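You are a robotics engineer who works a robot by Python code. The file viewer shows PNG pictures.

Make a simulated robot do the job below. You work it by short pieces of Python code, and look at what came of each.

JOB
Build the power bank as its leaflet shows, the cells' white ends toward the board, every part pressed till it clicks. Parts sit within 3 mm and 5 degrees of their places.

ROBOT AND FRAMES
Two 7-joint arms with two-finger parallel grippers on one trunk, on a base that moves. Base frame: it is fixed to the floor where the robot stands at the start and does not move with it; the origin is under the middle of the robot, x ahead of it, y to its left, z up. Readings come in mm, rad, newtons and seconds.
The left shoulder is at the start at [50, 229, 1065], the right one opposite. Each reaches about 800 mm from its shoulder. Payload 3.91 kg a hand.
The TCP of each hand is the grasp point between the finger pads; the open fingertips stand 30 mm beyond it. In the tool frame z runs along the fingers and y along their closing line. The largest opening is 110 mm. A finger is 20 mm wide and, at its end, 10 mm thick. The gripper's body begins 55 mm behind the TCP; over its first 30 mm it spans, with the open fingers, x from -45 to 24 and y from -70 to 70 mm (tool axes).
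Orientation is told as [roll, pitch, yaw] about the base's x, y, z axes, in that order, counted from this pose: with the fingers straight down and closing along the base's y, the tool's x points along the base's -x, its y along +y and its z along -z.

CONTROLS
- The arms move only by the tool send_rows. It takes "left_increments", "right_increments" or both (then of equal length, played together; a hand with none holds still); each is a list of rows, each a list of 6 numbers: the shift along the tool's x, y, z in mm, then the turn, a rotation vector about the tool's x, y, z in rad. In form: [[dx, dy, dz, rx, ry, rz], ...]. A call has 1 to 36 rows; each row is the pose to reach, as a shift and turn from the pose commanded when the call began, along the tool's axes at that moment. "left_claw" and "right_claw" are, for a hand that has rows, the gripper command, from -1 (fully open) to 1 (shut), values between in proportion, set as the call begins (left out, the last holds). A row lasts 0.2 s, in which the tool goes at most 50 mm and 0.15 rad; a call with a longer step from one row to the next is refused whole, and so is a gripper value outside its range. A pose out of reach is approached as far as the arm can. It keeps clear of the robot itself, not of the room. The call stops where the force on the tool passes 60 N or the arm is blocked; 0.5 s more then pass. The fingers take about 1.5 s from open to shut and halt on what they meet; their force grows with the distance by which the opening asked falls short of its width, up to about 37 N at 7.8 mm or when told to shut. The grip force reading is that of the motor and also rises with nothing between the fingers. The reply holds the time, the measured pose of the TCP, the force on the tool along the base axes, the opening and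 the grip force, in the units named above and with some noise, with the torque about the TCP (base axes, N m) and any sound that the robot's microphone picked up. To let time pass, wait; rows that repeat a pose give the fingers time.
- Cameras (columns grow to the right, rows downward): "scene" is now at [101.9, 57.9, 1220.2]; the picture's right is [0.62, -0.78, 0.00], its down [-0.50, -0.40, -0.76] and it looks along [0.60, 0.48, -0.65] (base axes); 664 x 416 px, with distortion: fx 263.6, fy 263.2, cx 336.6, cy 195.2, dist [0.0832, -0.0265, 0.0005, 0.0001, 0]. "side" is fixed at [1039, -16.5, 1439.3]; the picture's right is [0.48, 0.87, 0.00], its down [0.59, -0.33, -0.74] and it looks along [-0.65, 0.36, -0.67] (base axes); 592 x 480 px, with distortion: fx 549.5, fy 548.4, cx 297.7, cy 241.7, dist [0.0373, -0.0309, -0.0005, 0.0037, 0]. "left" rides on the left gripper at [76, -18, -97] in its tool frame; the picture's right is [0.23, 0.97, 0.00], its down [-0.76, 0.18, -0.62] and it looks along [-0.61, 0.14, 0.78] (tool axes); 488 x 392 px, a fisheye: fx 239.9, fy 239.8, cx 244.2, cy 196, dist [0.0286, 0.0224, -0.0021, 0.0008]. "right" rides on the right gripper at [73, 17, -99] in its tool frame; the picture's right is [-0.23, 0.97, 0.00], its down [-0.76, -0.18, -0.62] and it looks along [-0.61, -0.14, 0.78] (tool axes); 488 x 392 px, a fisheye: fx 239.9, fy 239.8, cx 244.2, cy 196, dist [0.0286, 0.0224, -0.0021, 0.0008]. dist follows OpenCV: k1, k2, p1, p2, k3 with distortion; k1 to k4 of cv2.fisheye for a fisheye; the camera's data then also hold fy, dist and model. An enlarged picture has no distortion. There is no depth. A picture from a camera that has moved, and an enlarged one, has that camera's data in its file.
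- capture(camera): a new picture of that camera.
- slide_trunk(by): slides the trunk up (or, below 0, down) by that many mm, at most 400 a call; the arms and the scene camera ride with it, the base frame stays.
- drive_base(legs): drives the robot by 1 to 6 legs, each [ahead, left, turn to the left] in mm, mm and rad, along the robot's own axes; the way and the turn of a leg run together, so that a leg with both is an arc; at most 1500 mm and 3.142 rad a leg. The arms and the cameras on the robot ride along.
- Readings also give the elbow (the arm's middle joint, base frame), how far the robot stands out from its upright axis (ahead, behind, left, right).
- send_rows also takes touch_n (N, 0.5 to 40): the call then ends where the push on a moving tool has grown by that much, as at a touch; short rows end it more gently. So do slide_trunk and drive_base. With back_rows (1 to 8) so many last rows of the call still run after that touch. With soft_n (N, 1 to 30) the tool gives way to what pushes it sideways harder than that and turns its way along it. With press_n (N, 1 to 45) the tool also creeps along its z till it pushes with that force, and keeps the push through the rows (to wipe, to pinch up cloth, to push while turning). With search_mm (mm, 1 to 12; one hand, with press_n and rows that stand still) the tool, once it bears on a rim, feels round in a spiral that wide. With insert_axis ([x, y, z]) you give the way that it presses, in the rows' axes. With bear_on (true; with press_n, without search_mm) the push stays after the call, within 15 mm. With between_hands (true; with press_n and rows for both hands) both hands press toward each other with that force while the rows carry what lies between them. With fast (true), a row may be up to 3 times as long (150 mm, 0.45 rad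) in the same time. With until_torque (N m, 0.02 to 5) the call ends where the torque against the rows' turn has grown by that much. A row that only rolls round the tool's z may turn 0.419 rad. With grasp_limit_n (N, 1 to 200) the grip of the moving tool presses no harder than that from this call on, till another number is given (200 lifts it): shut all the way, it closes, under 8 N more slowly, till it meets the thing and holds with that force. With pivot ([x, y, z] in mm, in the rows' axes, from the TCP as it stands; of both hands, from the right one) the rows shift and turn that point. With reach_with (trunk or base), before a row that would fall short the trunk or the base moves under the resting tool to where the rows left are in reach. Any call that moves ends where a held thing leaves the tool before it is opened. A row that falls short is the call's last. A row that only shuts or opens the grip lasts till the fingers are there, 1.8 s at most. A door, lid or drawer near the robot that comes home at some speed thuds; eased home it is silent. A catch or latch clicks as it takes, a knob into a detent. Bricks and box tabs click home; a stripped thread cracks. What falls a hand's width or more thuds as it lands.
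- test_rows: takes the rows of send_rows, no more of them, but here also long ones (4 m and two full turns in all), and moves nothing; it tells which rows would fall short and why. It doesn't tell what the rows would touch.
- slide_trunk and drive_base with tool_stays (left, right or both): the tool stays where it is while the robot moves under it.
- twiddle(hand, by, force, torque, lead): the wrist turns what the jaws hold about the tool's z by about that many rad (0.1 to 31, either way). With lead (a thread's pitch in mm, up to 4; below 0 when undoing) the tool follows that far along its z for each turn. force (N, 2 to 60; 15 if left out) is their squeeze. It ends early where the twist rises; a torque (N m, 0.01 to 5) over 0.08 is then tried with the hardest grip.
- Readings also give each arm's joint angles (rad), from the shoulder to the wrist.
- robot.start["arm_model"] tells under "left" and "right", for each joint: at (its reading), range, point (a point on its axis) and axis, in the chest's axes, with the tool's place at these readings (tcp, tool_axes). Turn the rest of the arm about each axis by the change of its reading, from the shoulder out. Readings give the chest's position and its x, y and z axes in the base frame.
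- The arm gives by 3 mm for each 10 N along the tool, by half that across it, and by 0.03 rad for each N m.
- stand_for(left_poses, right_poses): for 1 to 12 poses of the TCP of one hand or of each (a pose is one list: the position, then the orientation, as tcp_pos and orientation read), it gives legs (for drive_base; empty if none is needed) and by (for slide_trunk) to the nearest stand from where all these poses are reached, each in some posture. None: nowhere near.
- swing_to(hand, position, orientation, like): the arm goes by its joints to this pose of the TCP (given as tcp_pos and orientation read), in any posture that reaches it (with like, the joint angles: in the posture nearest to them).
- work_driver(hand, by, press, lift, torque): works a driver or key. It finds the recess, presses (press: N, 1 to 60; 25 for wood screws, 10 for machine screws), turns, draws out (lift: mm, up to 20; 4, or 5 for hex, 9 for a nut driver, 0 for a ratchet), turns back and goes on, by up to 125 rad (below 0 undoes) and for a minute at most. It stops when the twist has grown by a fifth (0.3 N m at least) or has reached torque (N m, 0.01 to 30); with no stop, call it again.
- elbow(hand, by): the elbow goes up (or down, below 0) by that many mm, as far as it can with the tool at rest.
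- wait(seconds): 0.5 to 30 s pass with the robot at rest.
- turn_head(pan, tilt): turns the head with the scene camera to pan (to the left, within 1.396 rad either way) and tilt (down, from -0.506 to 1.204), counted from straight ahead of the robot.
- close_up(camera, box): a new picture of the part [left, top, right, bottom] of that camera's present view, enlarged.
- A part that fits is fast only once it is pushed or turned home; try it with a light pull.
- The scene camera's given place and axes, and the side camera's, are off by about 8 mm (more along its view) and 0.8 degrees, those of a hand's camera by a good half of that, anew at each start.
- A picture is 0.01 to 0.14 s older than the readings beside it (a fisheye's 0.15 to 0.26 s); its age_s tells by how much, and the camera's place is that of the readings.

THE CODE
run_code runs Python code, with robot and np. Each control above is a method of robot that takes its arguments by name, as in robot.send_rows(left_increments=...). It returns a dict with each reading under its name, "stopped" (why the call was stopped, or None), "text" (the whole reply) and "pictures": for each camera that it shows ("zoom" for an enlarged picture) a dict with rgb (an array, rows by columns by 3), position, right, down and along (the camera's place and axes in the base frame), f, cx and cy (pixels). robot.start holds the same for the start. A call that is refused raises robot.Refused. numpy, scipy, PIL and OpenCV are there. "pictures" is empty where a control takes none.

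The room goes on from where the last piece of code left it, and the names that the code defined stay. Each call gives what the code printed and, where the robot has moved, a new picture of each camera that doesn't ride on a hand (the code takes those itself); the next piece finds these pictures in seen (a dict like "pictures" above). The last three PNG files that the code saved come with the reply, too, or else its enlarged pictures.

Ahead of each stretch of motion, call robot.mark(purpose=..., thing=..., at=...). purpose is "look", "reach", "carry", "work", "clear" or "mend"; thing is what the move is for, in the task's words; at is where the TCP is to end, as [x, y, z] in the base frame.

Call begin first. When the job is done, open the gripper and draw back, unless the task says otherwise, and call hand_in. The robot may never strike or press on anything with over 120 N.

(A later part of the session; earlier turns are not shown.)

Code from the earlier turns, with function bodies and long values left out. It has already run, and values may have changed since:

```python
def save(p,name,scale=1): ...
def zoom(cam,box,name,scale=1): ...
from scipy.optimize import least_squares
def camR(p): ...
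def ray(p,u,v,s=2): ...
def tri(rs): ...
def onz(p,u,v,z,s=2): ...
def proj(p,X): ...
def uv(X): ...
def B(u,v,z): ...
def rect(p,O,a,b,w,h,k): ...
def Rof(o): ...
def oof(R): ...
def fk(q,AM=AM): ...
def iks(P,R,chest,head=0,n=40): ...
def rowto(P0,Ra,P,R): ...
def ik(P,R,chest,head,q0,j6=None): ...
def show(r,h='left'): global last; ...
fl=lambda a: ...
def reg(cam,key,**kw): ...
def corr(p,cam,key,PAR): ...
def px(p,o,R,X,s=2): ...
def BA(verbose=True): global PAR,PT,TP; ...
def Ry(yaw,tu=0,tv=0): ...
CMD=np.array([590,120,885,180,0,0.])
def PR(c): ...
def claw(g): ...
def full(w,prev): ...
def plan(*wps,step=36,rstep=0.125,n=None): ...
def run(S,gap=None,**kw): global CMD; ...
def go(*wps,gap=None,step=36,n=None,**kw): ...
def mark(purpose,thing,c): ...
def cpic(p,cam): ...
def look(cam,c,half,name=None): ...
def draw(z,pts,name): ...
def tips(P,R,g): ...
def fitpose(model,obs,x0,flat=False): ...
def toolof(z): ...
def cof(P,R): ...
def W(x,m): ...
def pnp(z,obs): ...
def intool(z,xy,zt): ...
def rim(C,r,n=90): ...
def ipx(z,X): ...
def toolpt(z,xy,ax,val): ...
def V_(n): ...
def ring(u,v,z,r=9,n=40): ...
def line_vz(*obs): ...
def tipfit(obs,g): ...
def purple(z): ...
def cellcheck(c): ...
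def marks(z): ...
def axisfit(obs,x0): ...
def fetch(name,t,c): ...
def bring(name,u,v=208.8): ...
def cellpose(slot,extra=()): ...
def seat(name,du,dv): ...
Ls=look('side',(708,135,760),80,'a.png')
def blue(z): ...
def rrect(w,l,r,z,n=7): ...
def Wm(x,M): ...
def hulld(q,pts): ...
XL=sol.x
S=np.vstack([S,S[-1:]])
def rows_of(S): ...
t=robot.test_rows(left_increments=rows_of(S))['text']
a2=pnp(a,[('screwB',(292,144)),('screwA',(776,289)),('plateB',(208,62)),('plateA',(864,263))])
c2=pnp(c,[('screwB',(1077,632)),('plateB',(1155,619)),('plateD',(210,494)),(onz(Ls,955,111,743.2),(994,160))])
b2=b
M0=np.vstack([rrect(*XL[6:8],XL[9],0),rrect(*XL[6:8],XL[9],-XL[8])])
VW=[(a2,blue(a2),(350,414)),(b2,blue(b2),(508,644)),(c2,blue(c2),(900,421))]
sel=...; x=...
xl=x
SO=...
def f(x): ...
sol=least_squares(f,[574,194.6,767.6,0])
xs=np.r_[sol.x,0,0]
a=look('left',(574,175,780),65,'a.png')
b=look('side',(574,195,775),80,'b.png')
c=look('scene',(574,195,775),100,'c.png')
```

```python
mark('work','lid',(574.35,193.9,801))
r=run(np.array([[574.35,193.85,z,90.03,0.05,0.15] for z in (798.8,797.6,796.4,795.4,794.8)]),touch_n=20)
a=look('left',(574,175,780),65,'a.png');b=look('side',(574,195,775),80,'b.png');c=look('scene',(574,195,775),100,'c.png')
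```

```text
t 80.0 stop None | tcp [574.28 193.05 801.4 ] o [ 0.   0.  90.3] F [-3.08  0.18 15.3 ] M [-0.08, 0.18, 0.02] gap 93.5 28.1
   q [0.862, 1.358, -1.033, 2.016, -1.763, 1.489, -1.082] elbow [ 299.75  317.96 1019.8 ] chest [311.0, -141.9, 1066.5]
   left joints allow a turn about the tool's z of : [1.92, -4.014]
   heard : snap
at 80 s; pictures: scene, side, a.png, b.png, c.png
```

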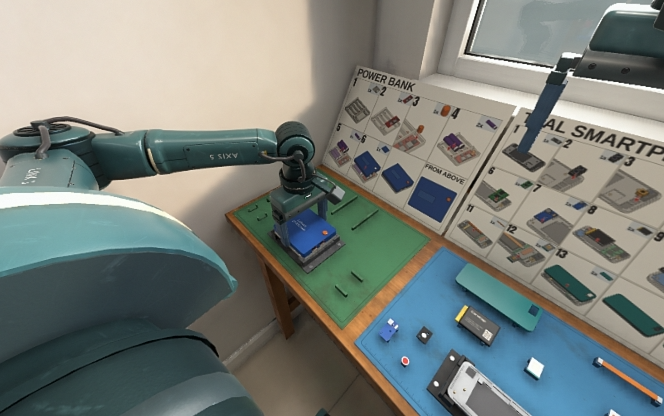

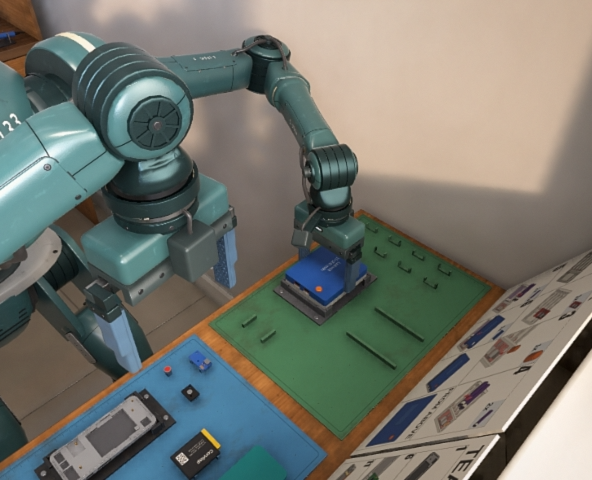

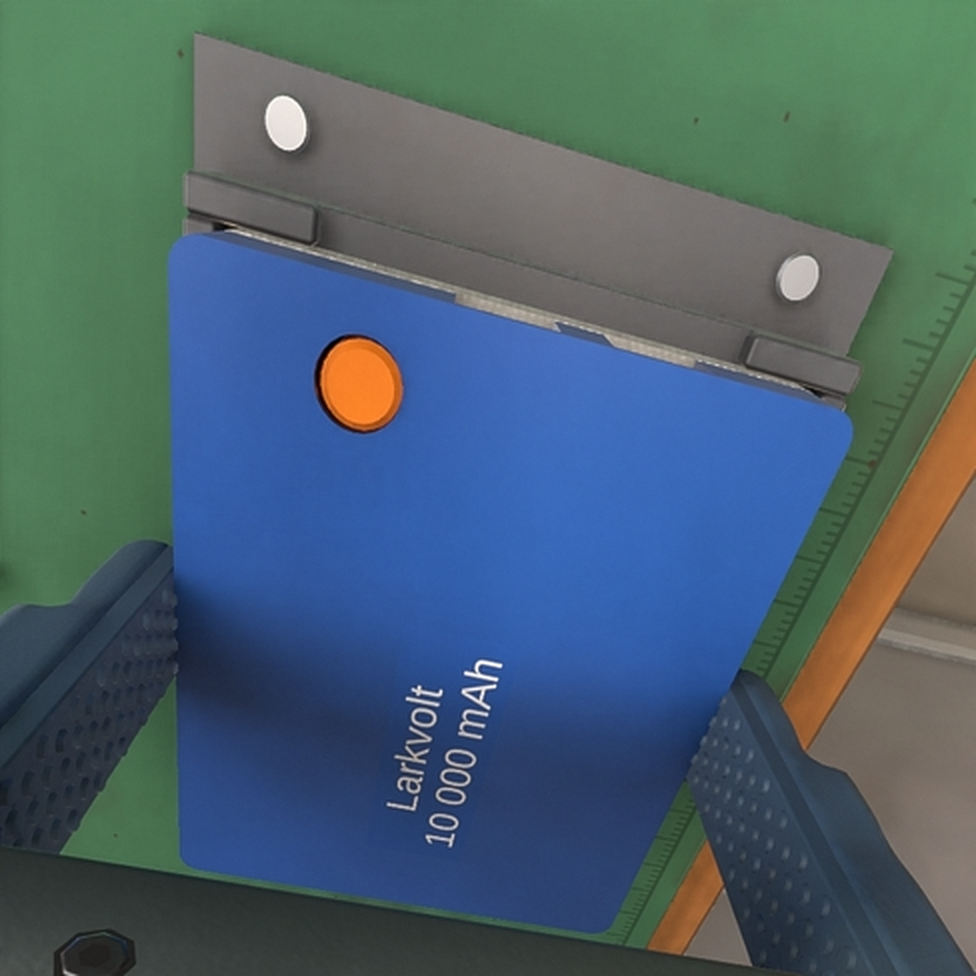

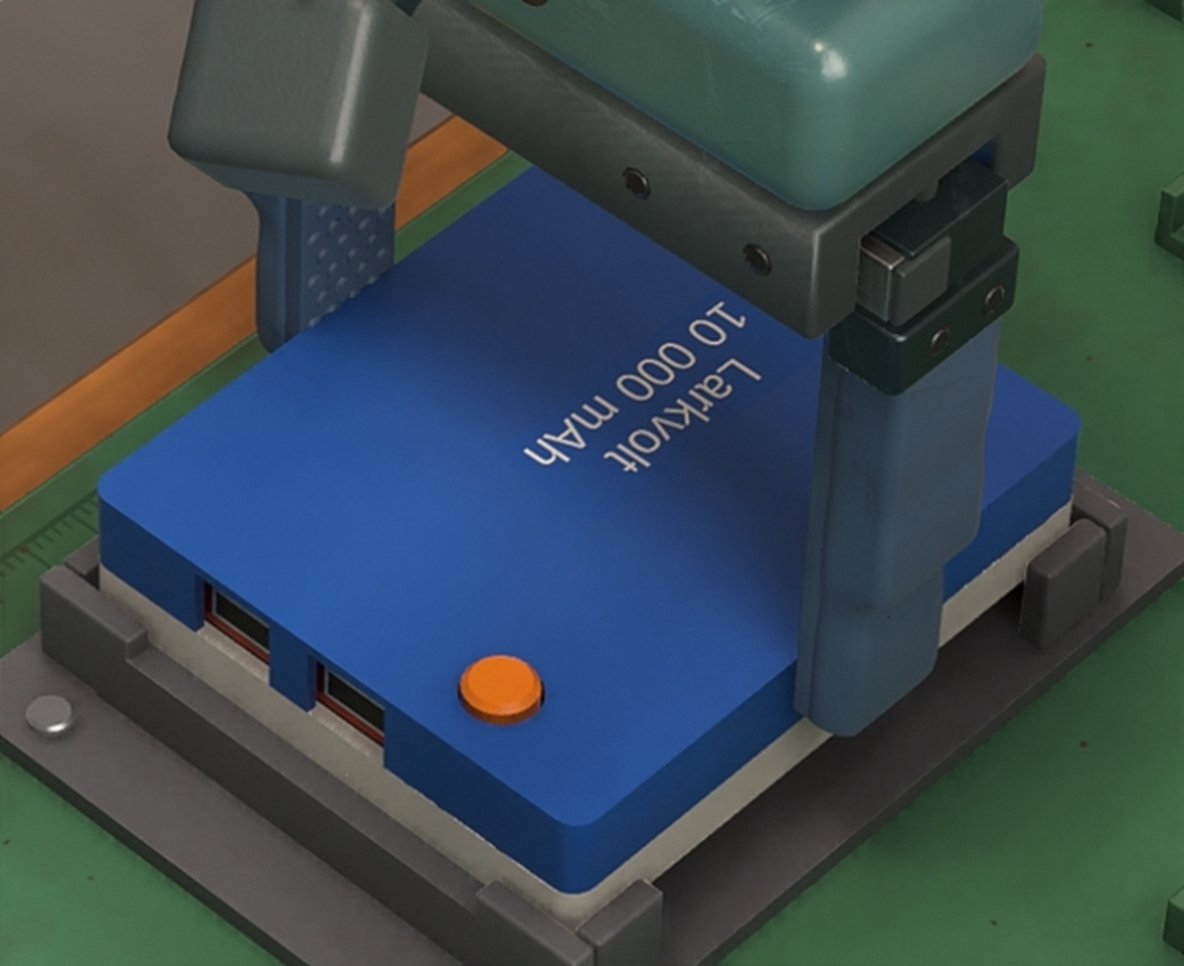

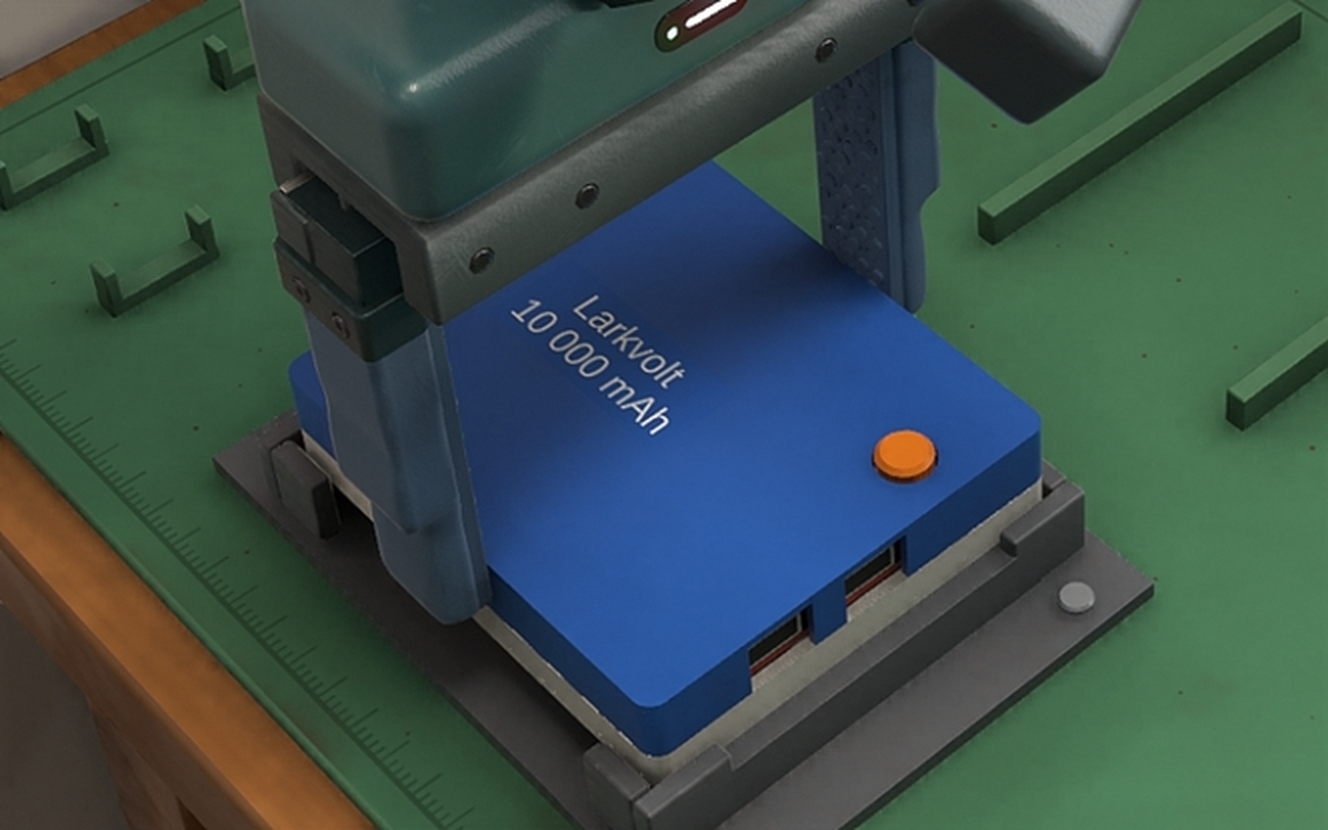

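```python
mark('work','lid',(574.3,193.8,804.5))
r=run(np.array([[574.3,193.75,z,90.03,0.05,0.15] for z in (799,802.5,804.5,804.5,804.5)]))
b=look('side',(574,195,775),80,'b.png');c=look('scene',(574,195,775),100,'c.png')
```

```text
t 81.1 stop None | tcp [574.28 193.77 802.8 ] o [ 0.    0.17 90.3 ] F [-0.2   0.37 -2.8 ] M [-0.03, -0.01, 0.02] gap 93.5 27.9
   q [0.864, 1.363, -1.03, 2.021, -1.758, 1.491, -1.08] elbow [ 302.05  316.23 1021.6 ] chest [311.0, -140.4, 1065.1]
   left_mean force : [0.03, -0.12, -2.63]
   right_mean force : [-0.16, 0.07, -0.33]
   left joints allow a turn about the tool's z of : [1.92, -4.014]
at 81 s; pictures: scene, side, b.png, c.png
```

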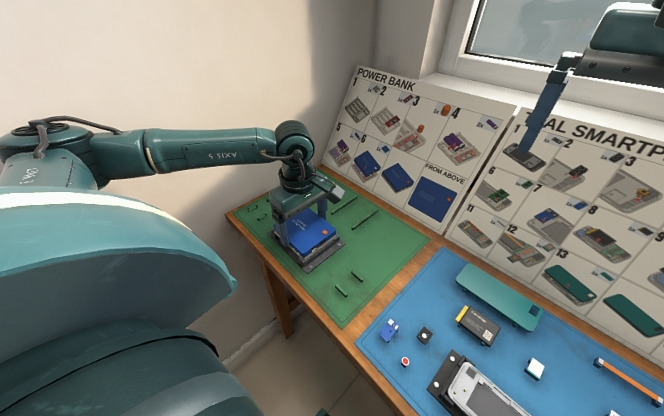

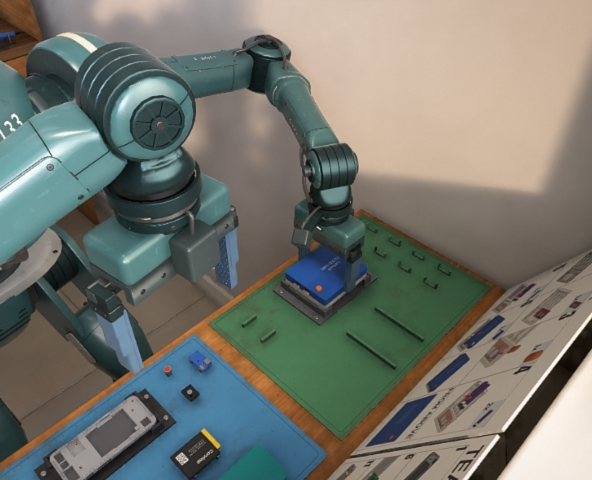

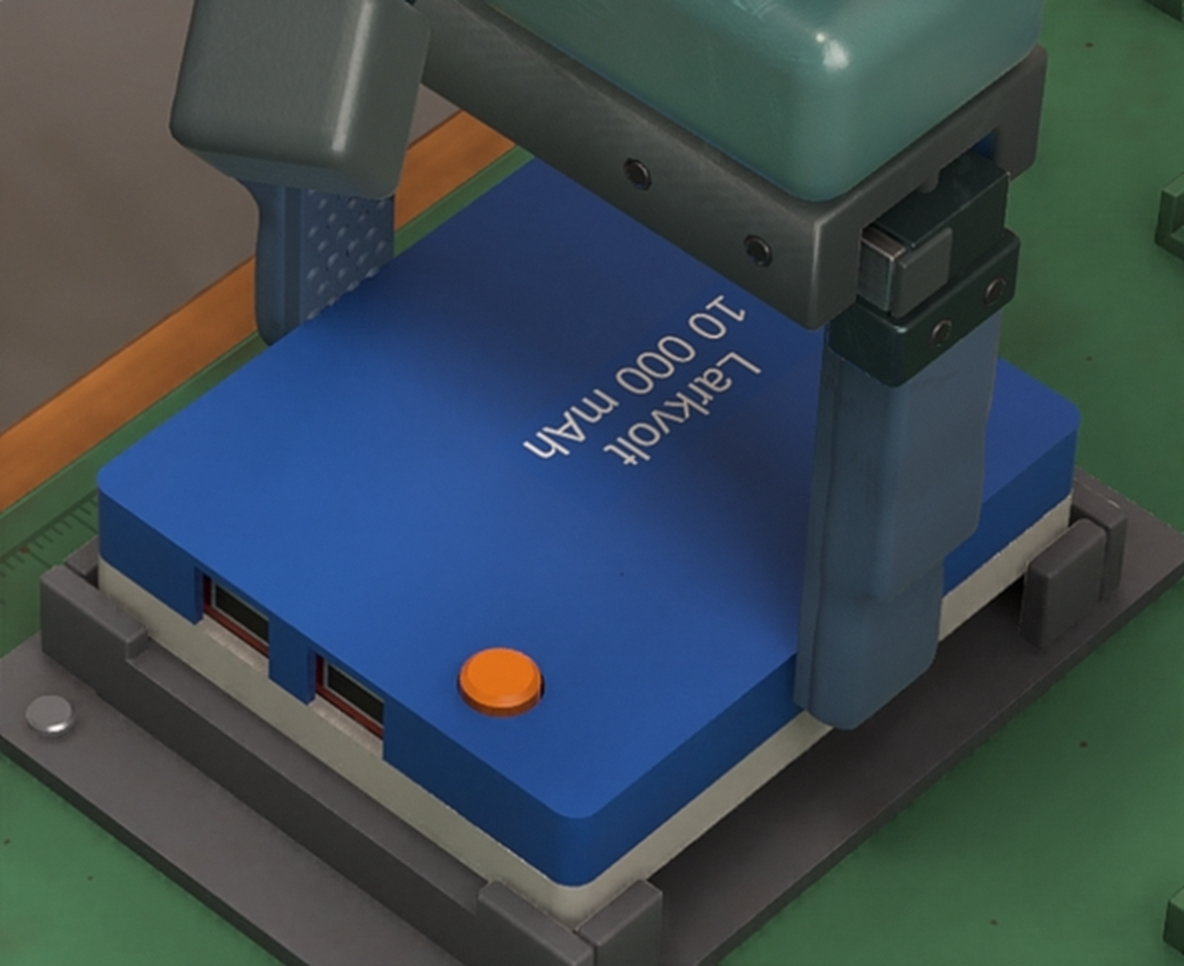

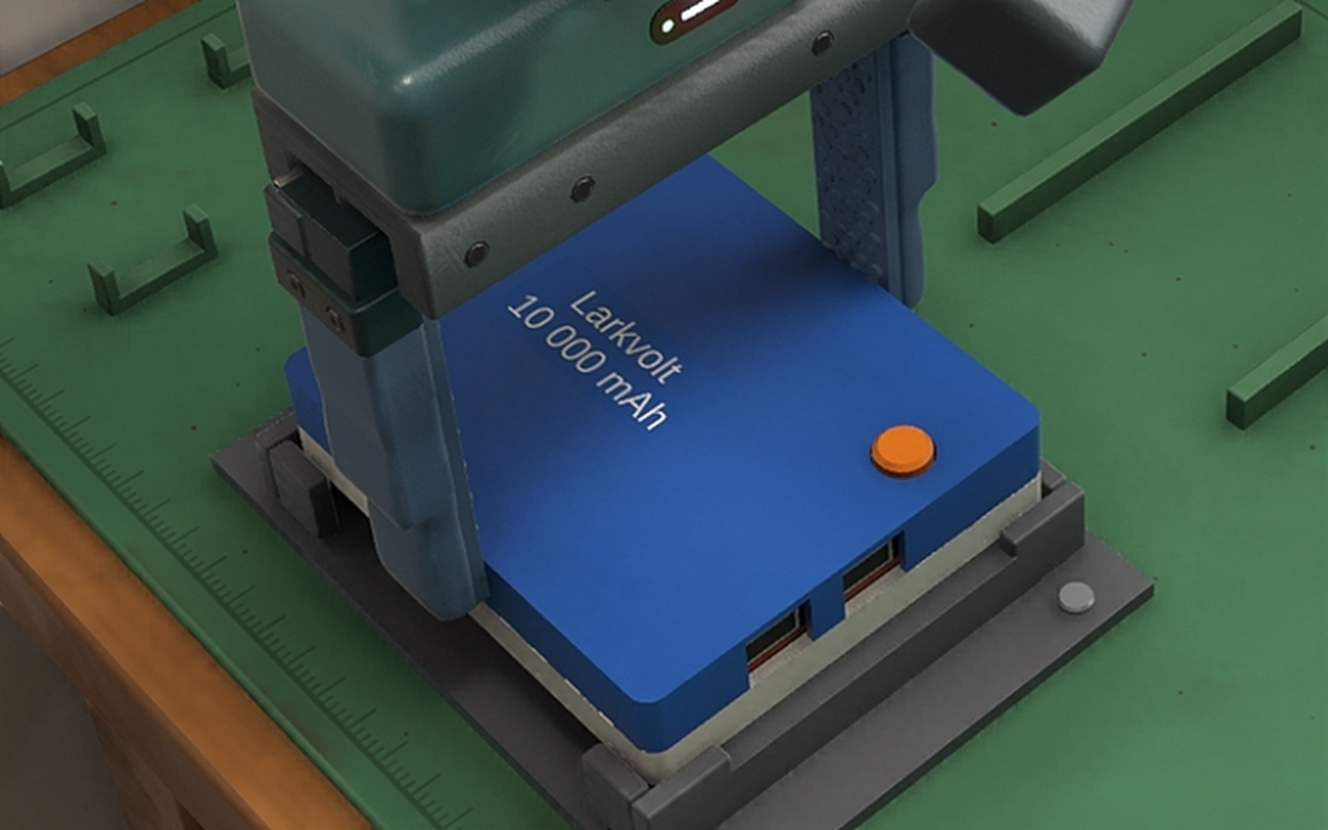

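```python
mark('work','power bank',(574.3,193.8,801.3))
r=run(np.array([[574.3,193.8,z,90.03,0.05,0.15] for z in (802.6,801.3,801.3)]))
S=plan((574.3,193.8,880),(570,130,915));S=np.vstack([[CMD]*3,S]);t=robot.test_rows(left_increments=rows_of(S))['text'];print(t)
if r['left_force'][2]>-1.3 and 'every' in t:
    mark('clear','power bank',(570,130,915));r=run(S,gap=110)
b=look('side',(574,195,775),80,'b.png');c=look('scene',(574,195,775),100,'c.png');a=look('left',(574,195,780),80,'a.png')
```

```text
t 81.8 stop None | tcp [574.52 194.23 801.6 ] o [ 0.11  0.   90.41] F [-2.49  0.74  2.1 ] M [0.02, 0.08, -0.01] gap 93.5 27.9
   q [0.862, 1.358, -1.031, 2.019, -1.763, 1.491, -1.079] elbow [ 303.2   318.71 1022.4 ] chest [310.7, -140.7, 1065.2]
   left joints allow a turn about the tool's z of : [1.92, -4.014]
every row is in reach
t 84.3 stop None | tcp [570.02 129.02 916.  ] o [ 0.06 -0.06 90.18] F [0.63 0.02 0.2 ] M [0.0, 0.03, 0.0] gap 110.1 0.1
   q [1.162, 1.246, -0.96, 2.166, -1.552, 1.827, -0.826] elbow [ 343.12  310.85 1033.  ] chest [311.0, -139.7, 1065.1]
   left joints allow a turn about the tool's z of : [2.094, -3.84]
at 84 s; pictures: scene, side, b.png, c.png, a.png
```

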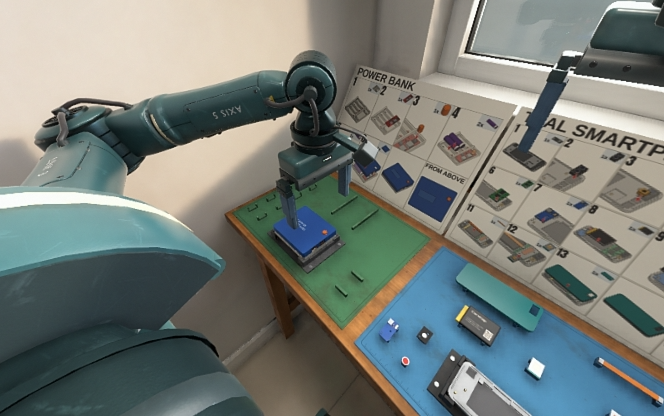

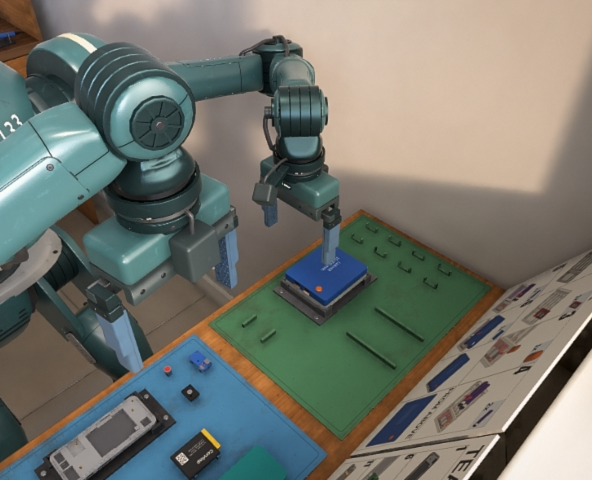

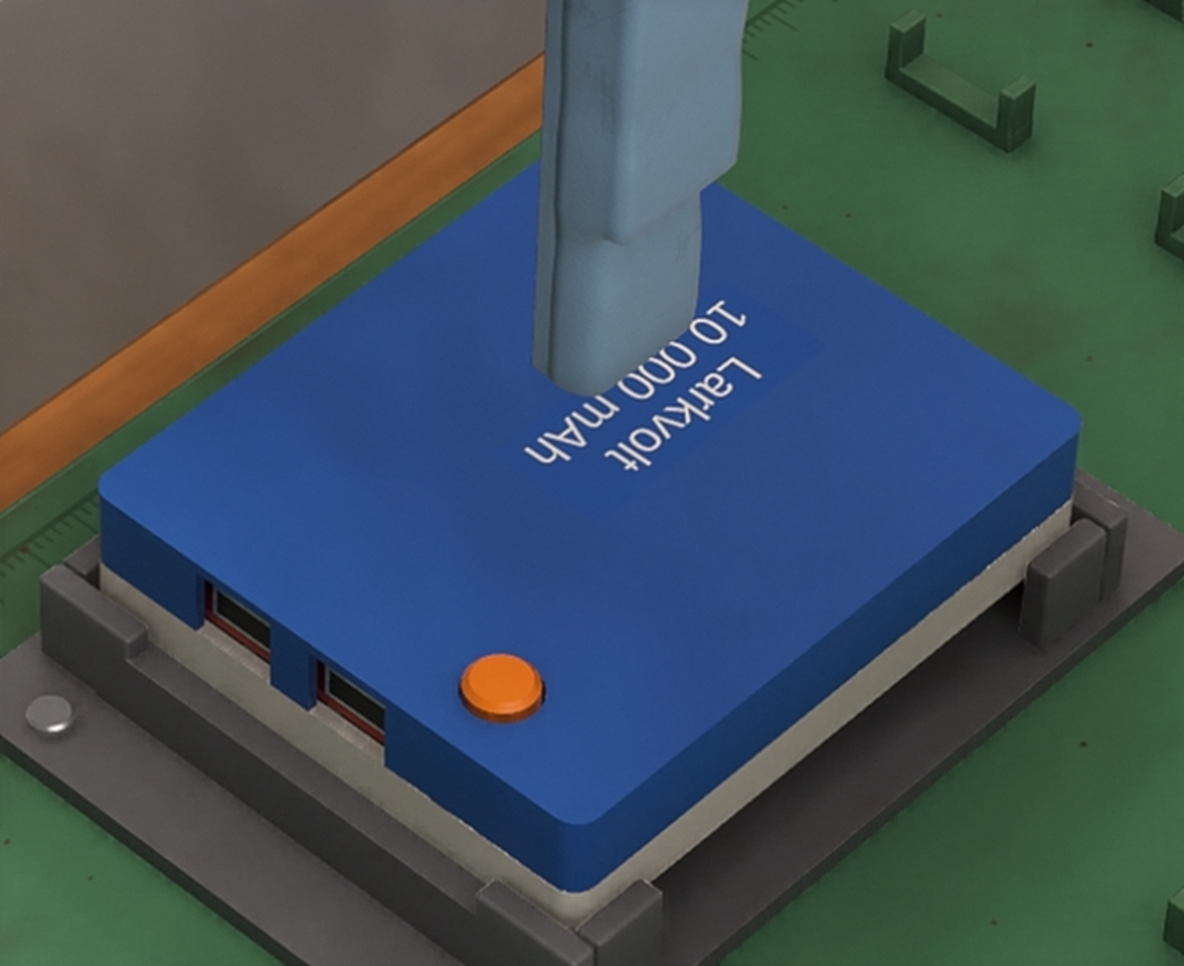

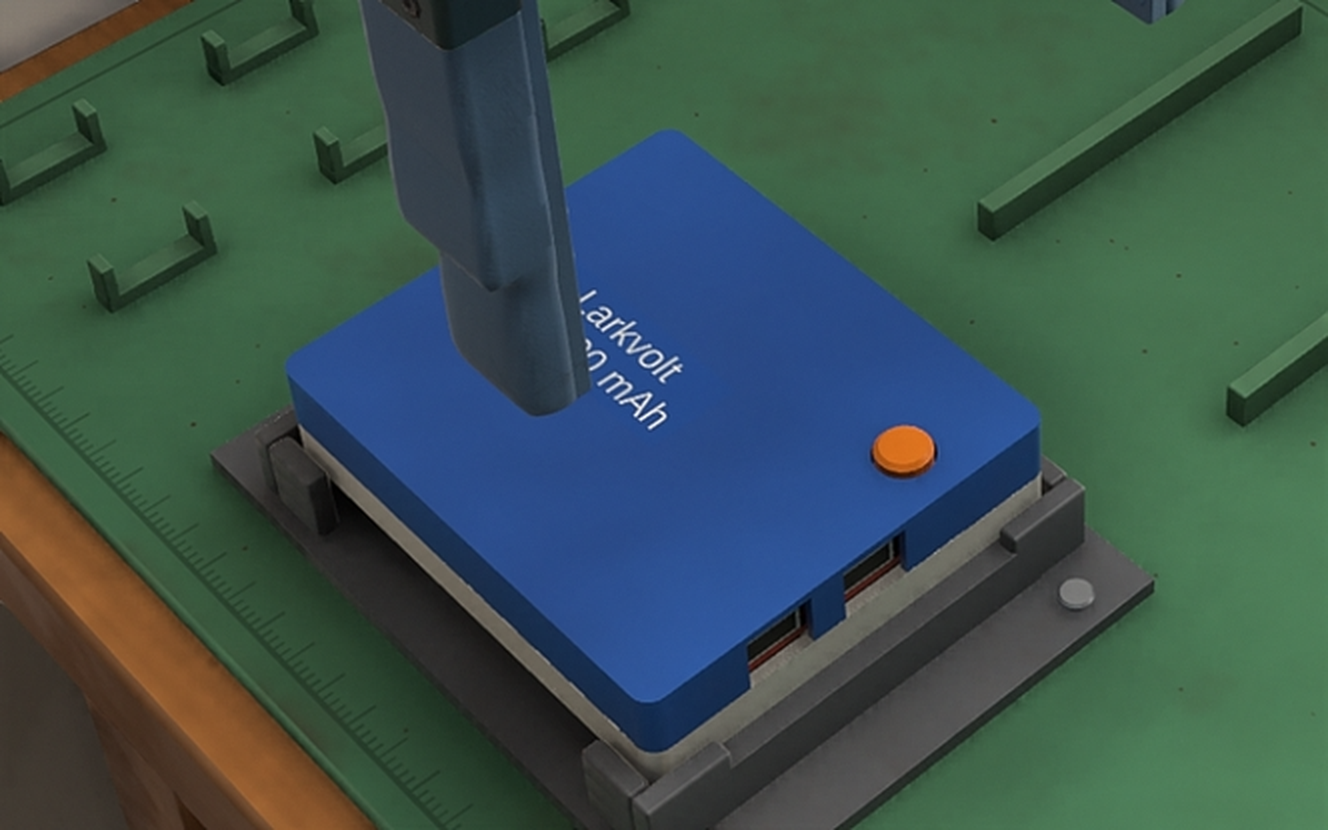

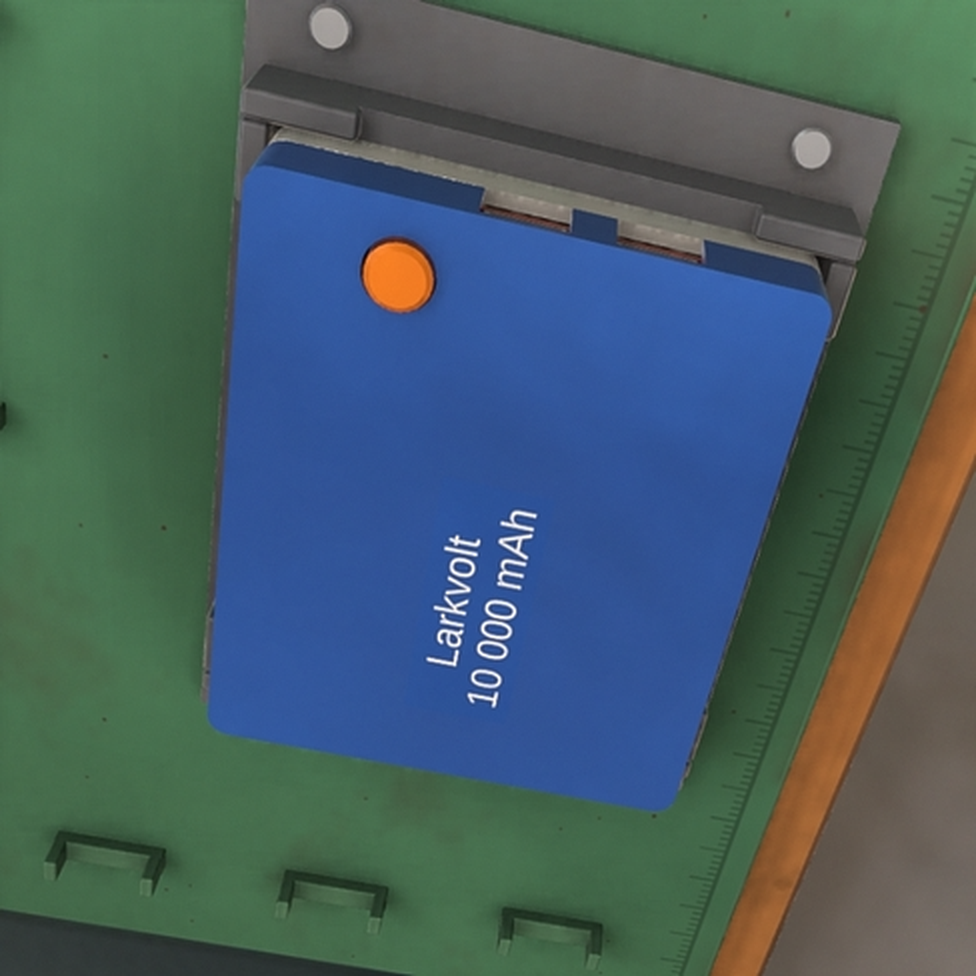

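Request:
hand_in()

```text
Handed in.
```

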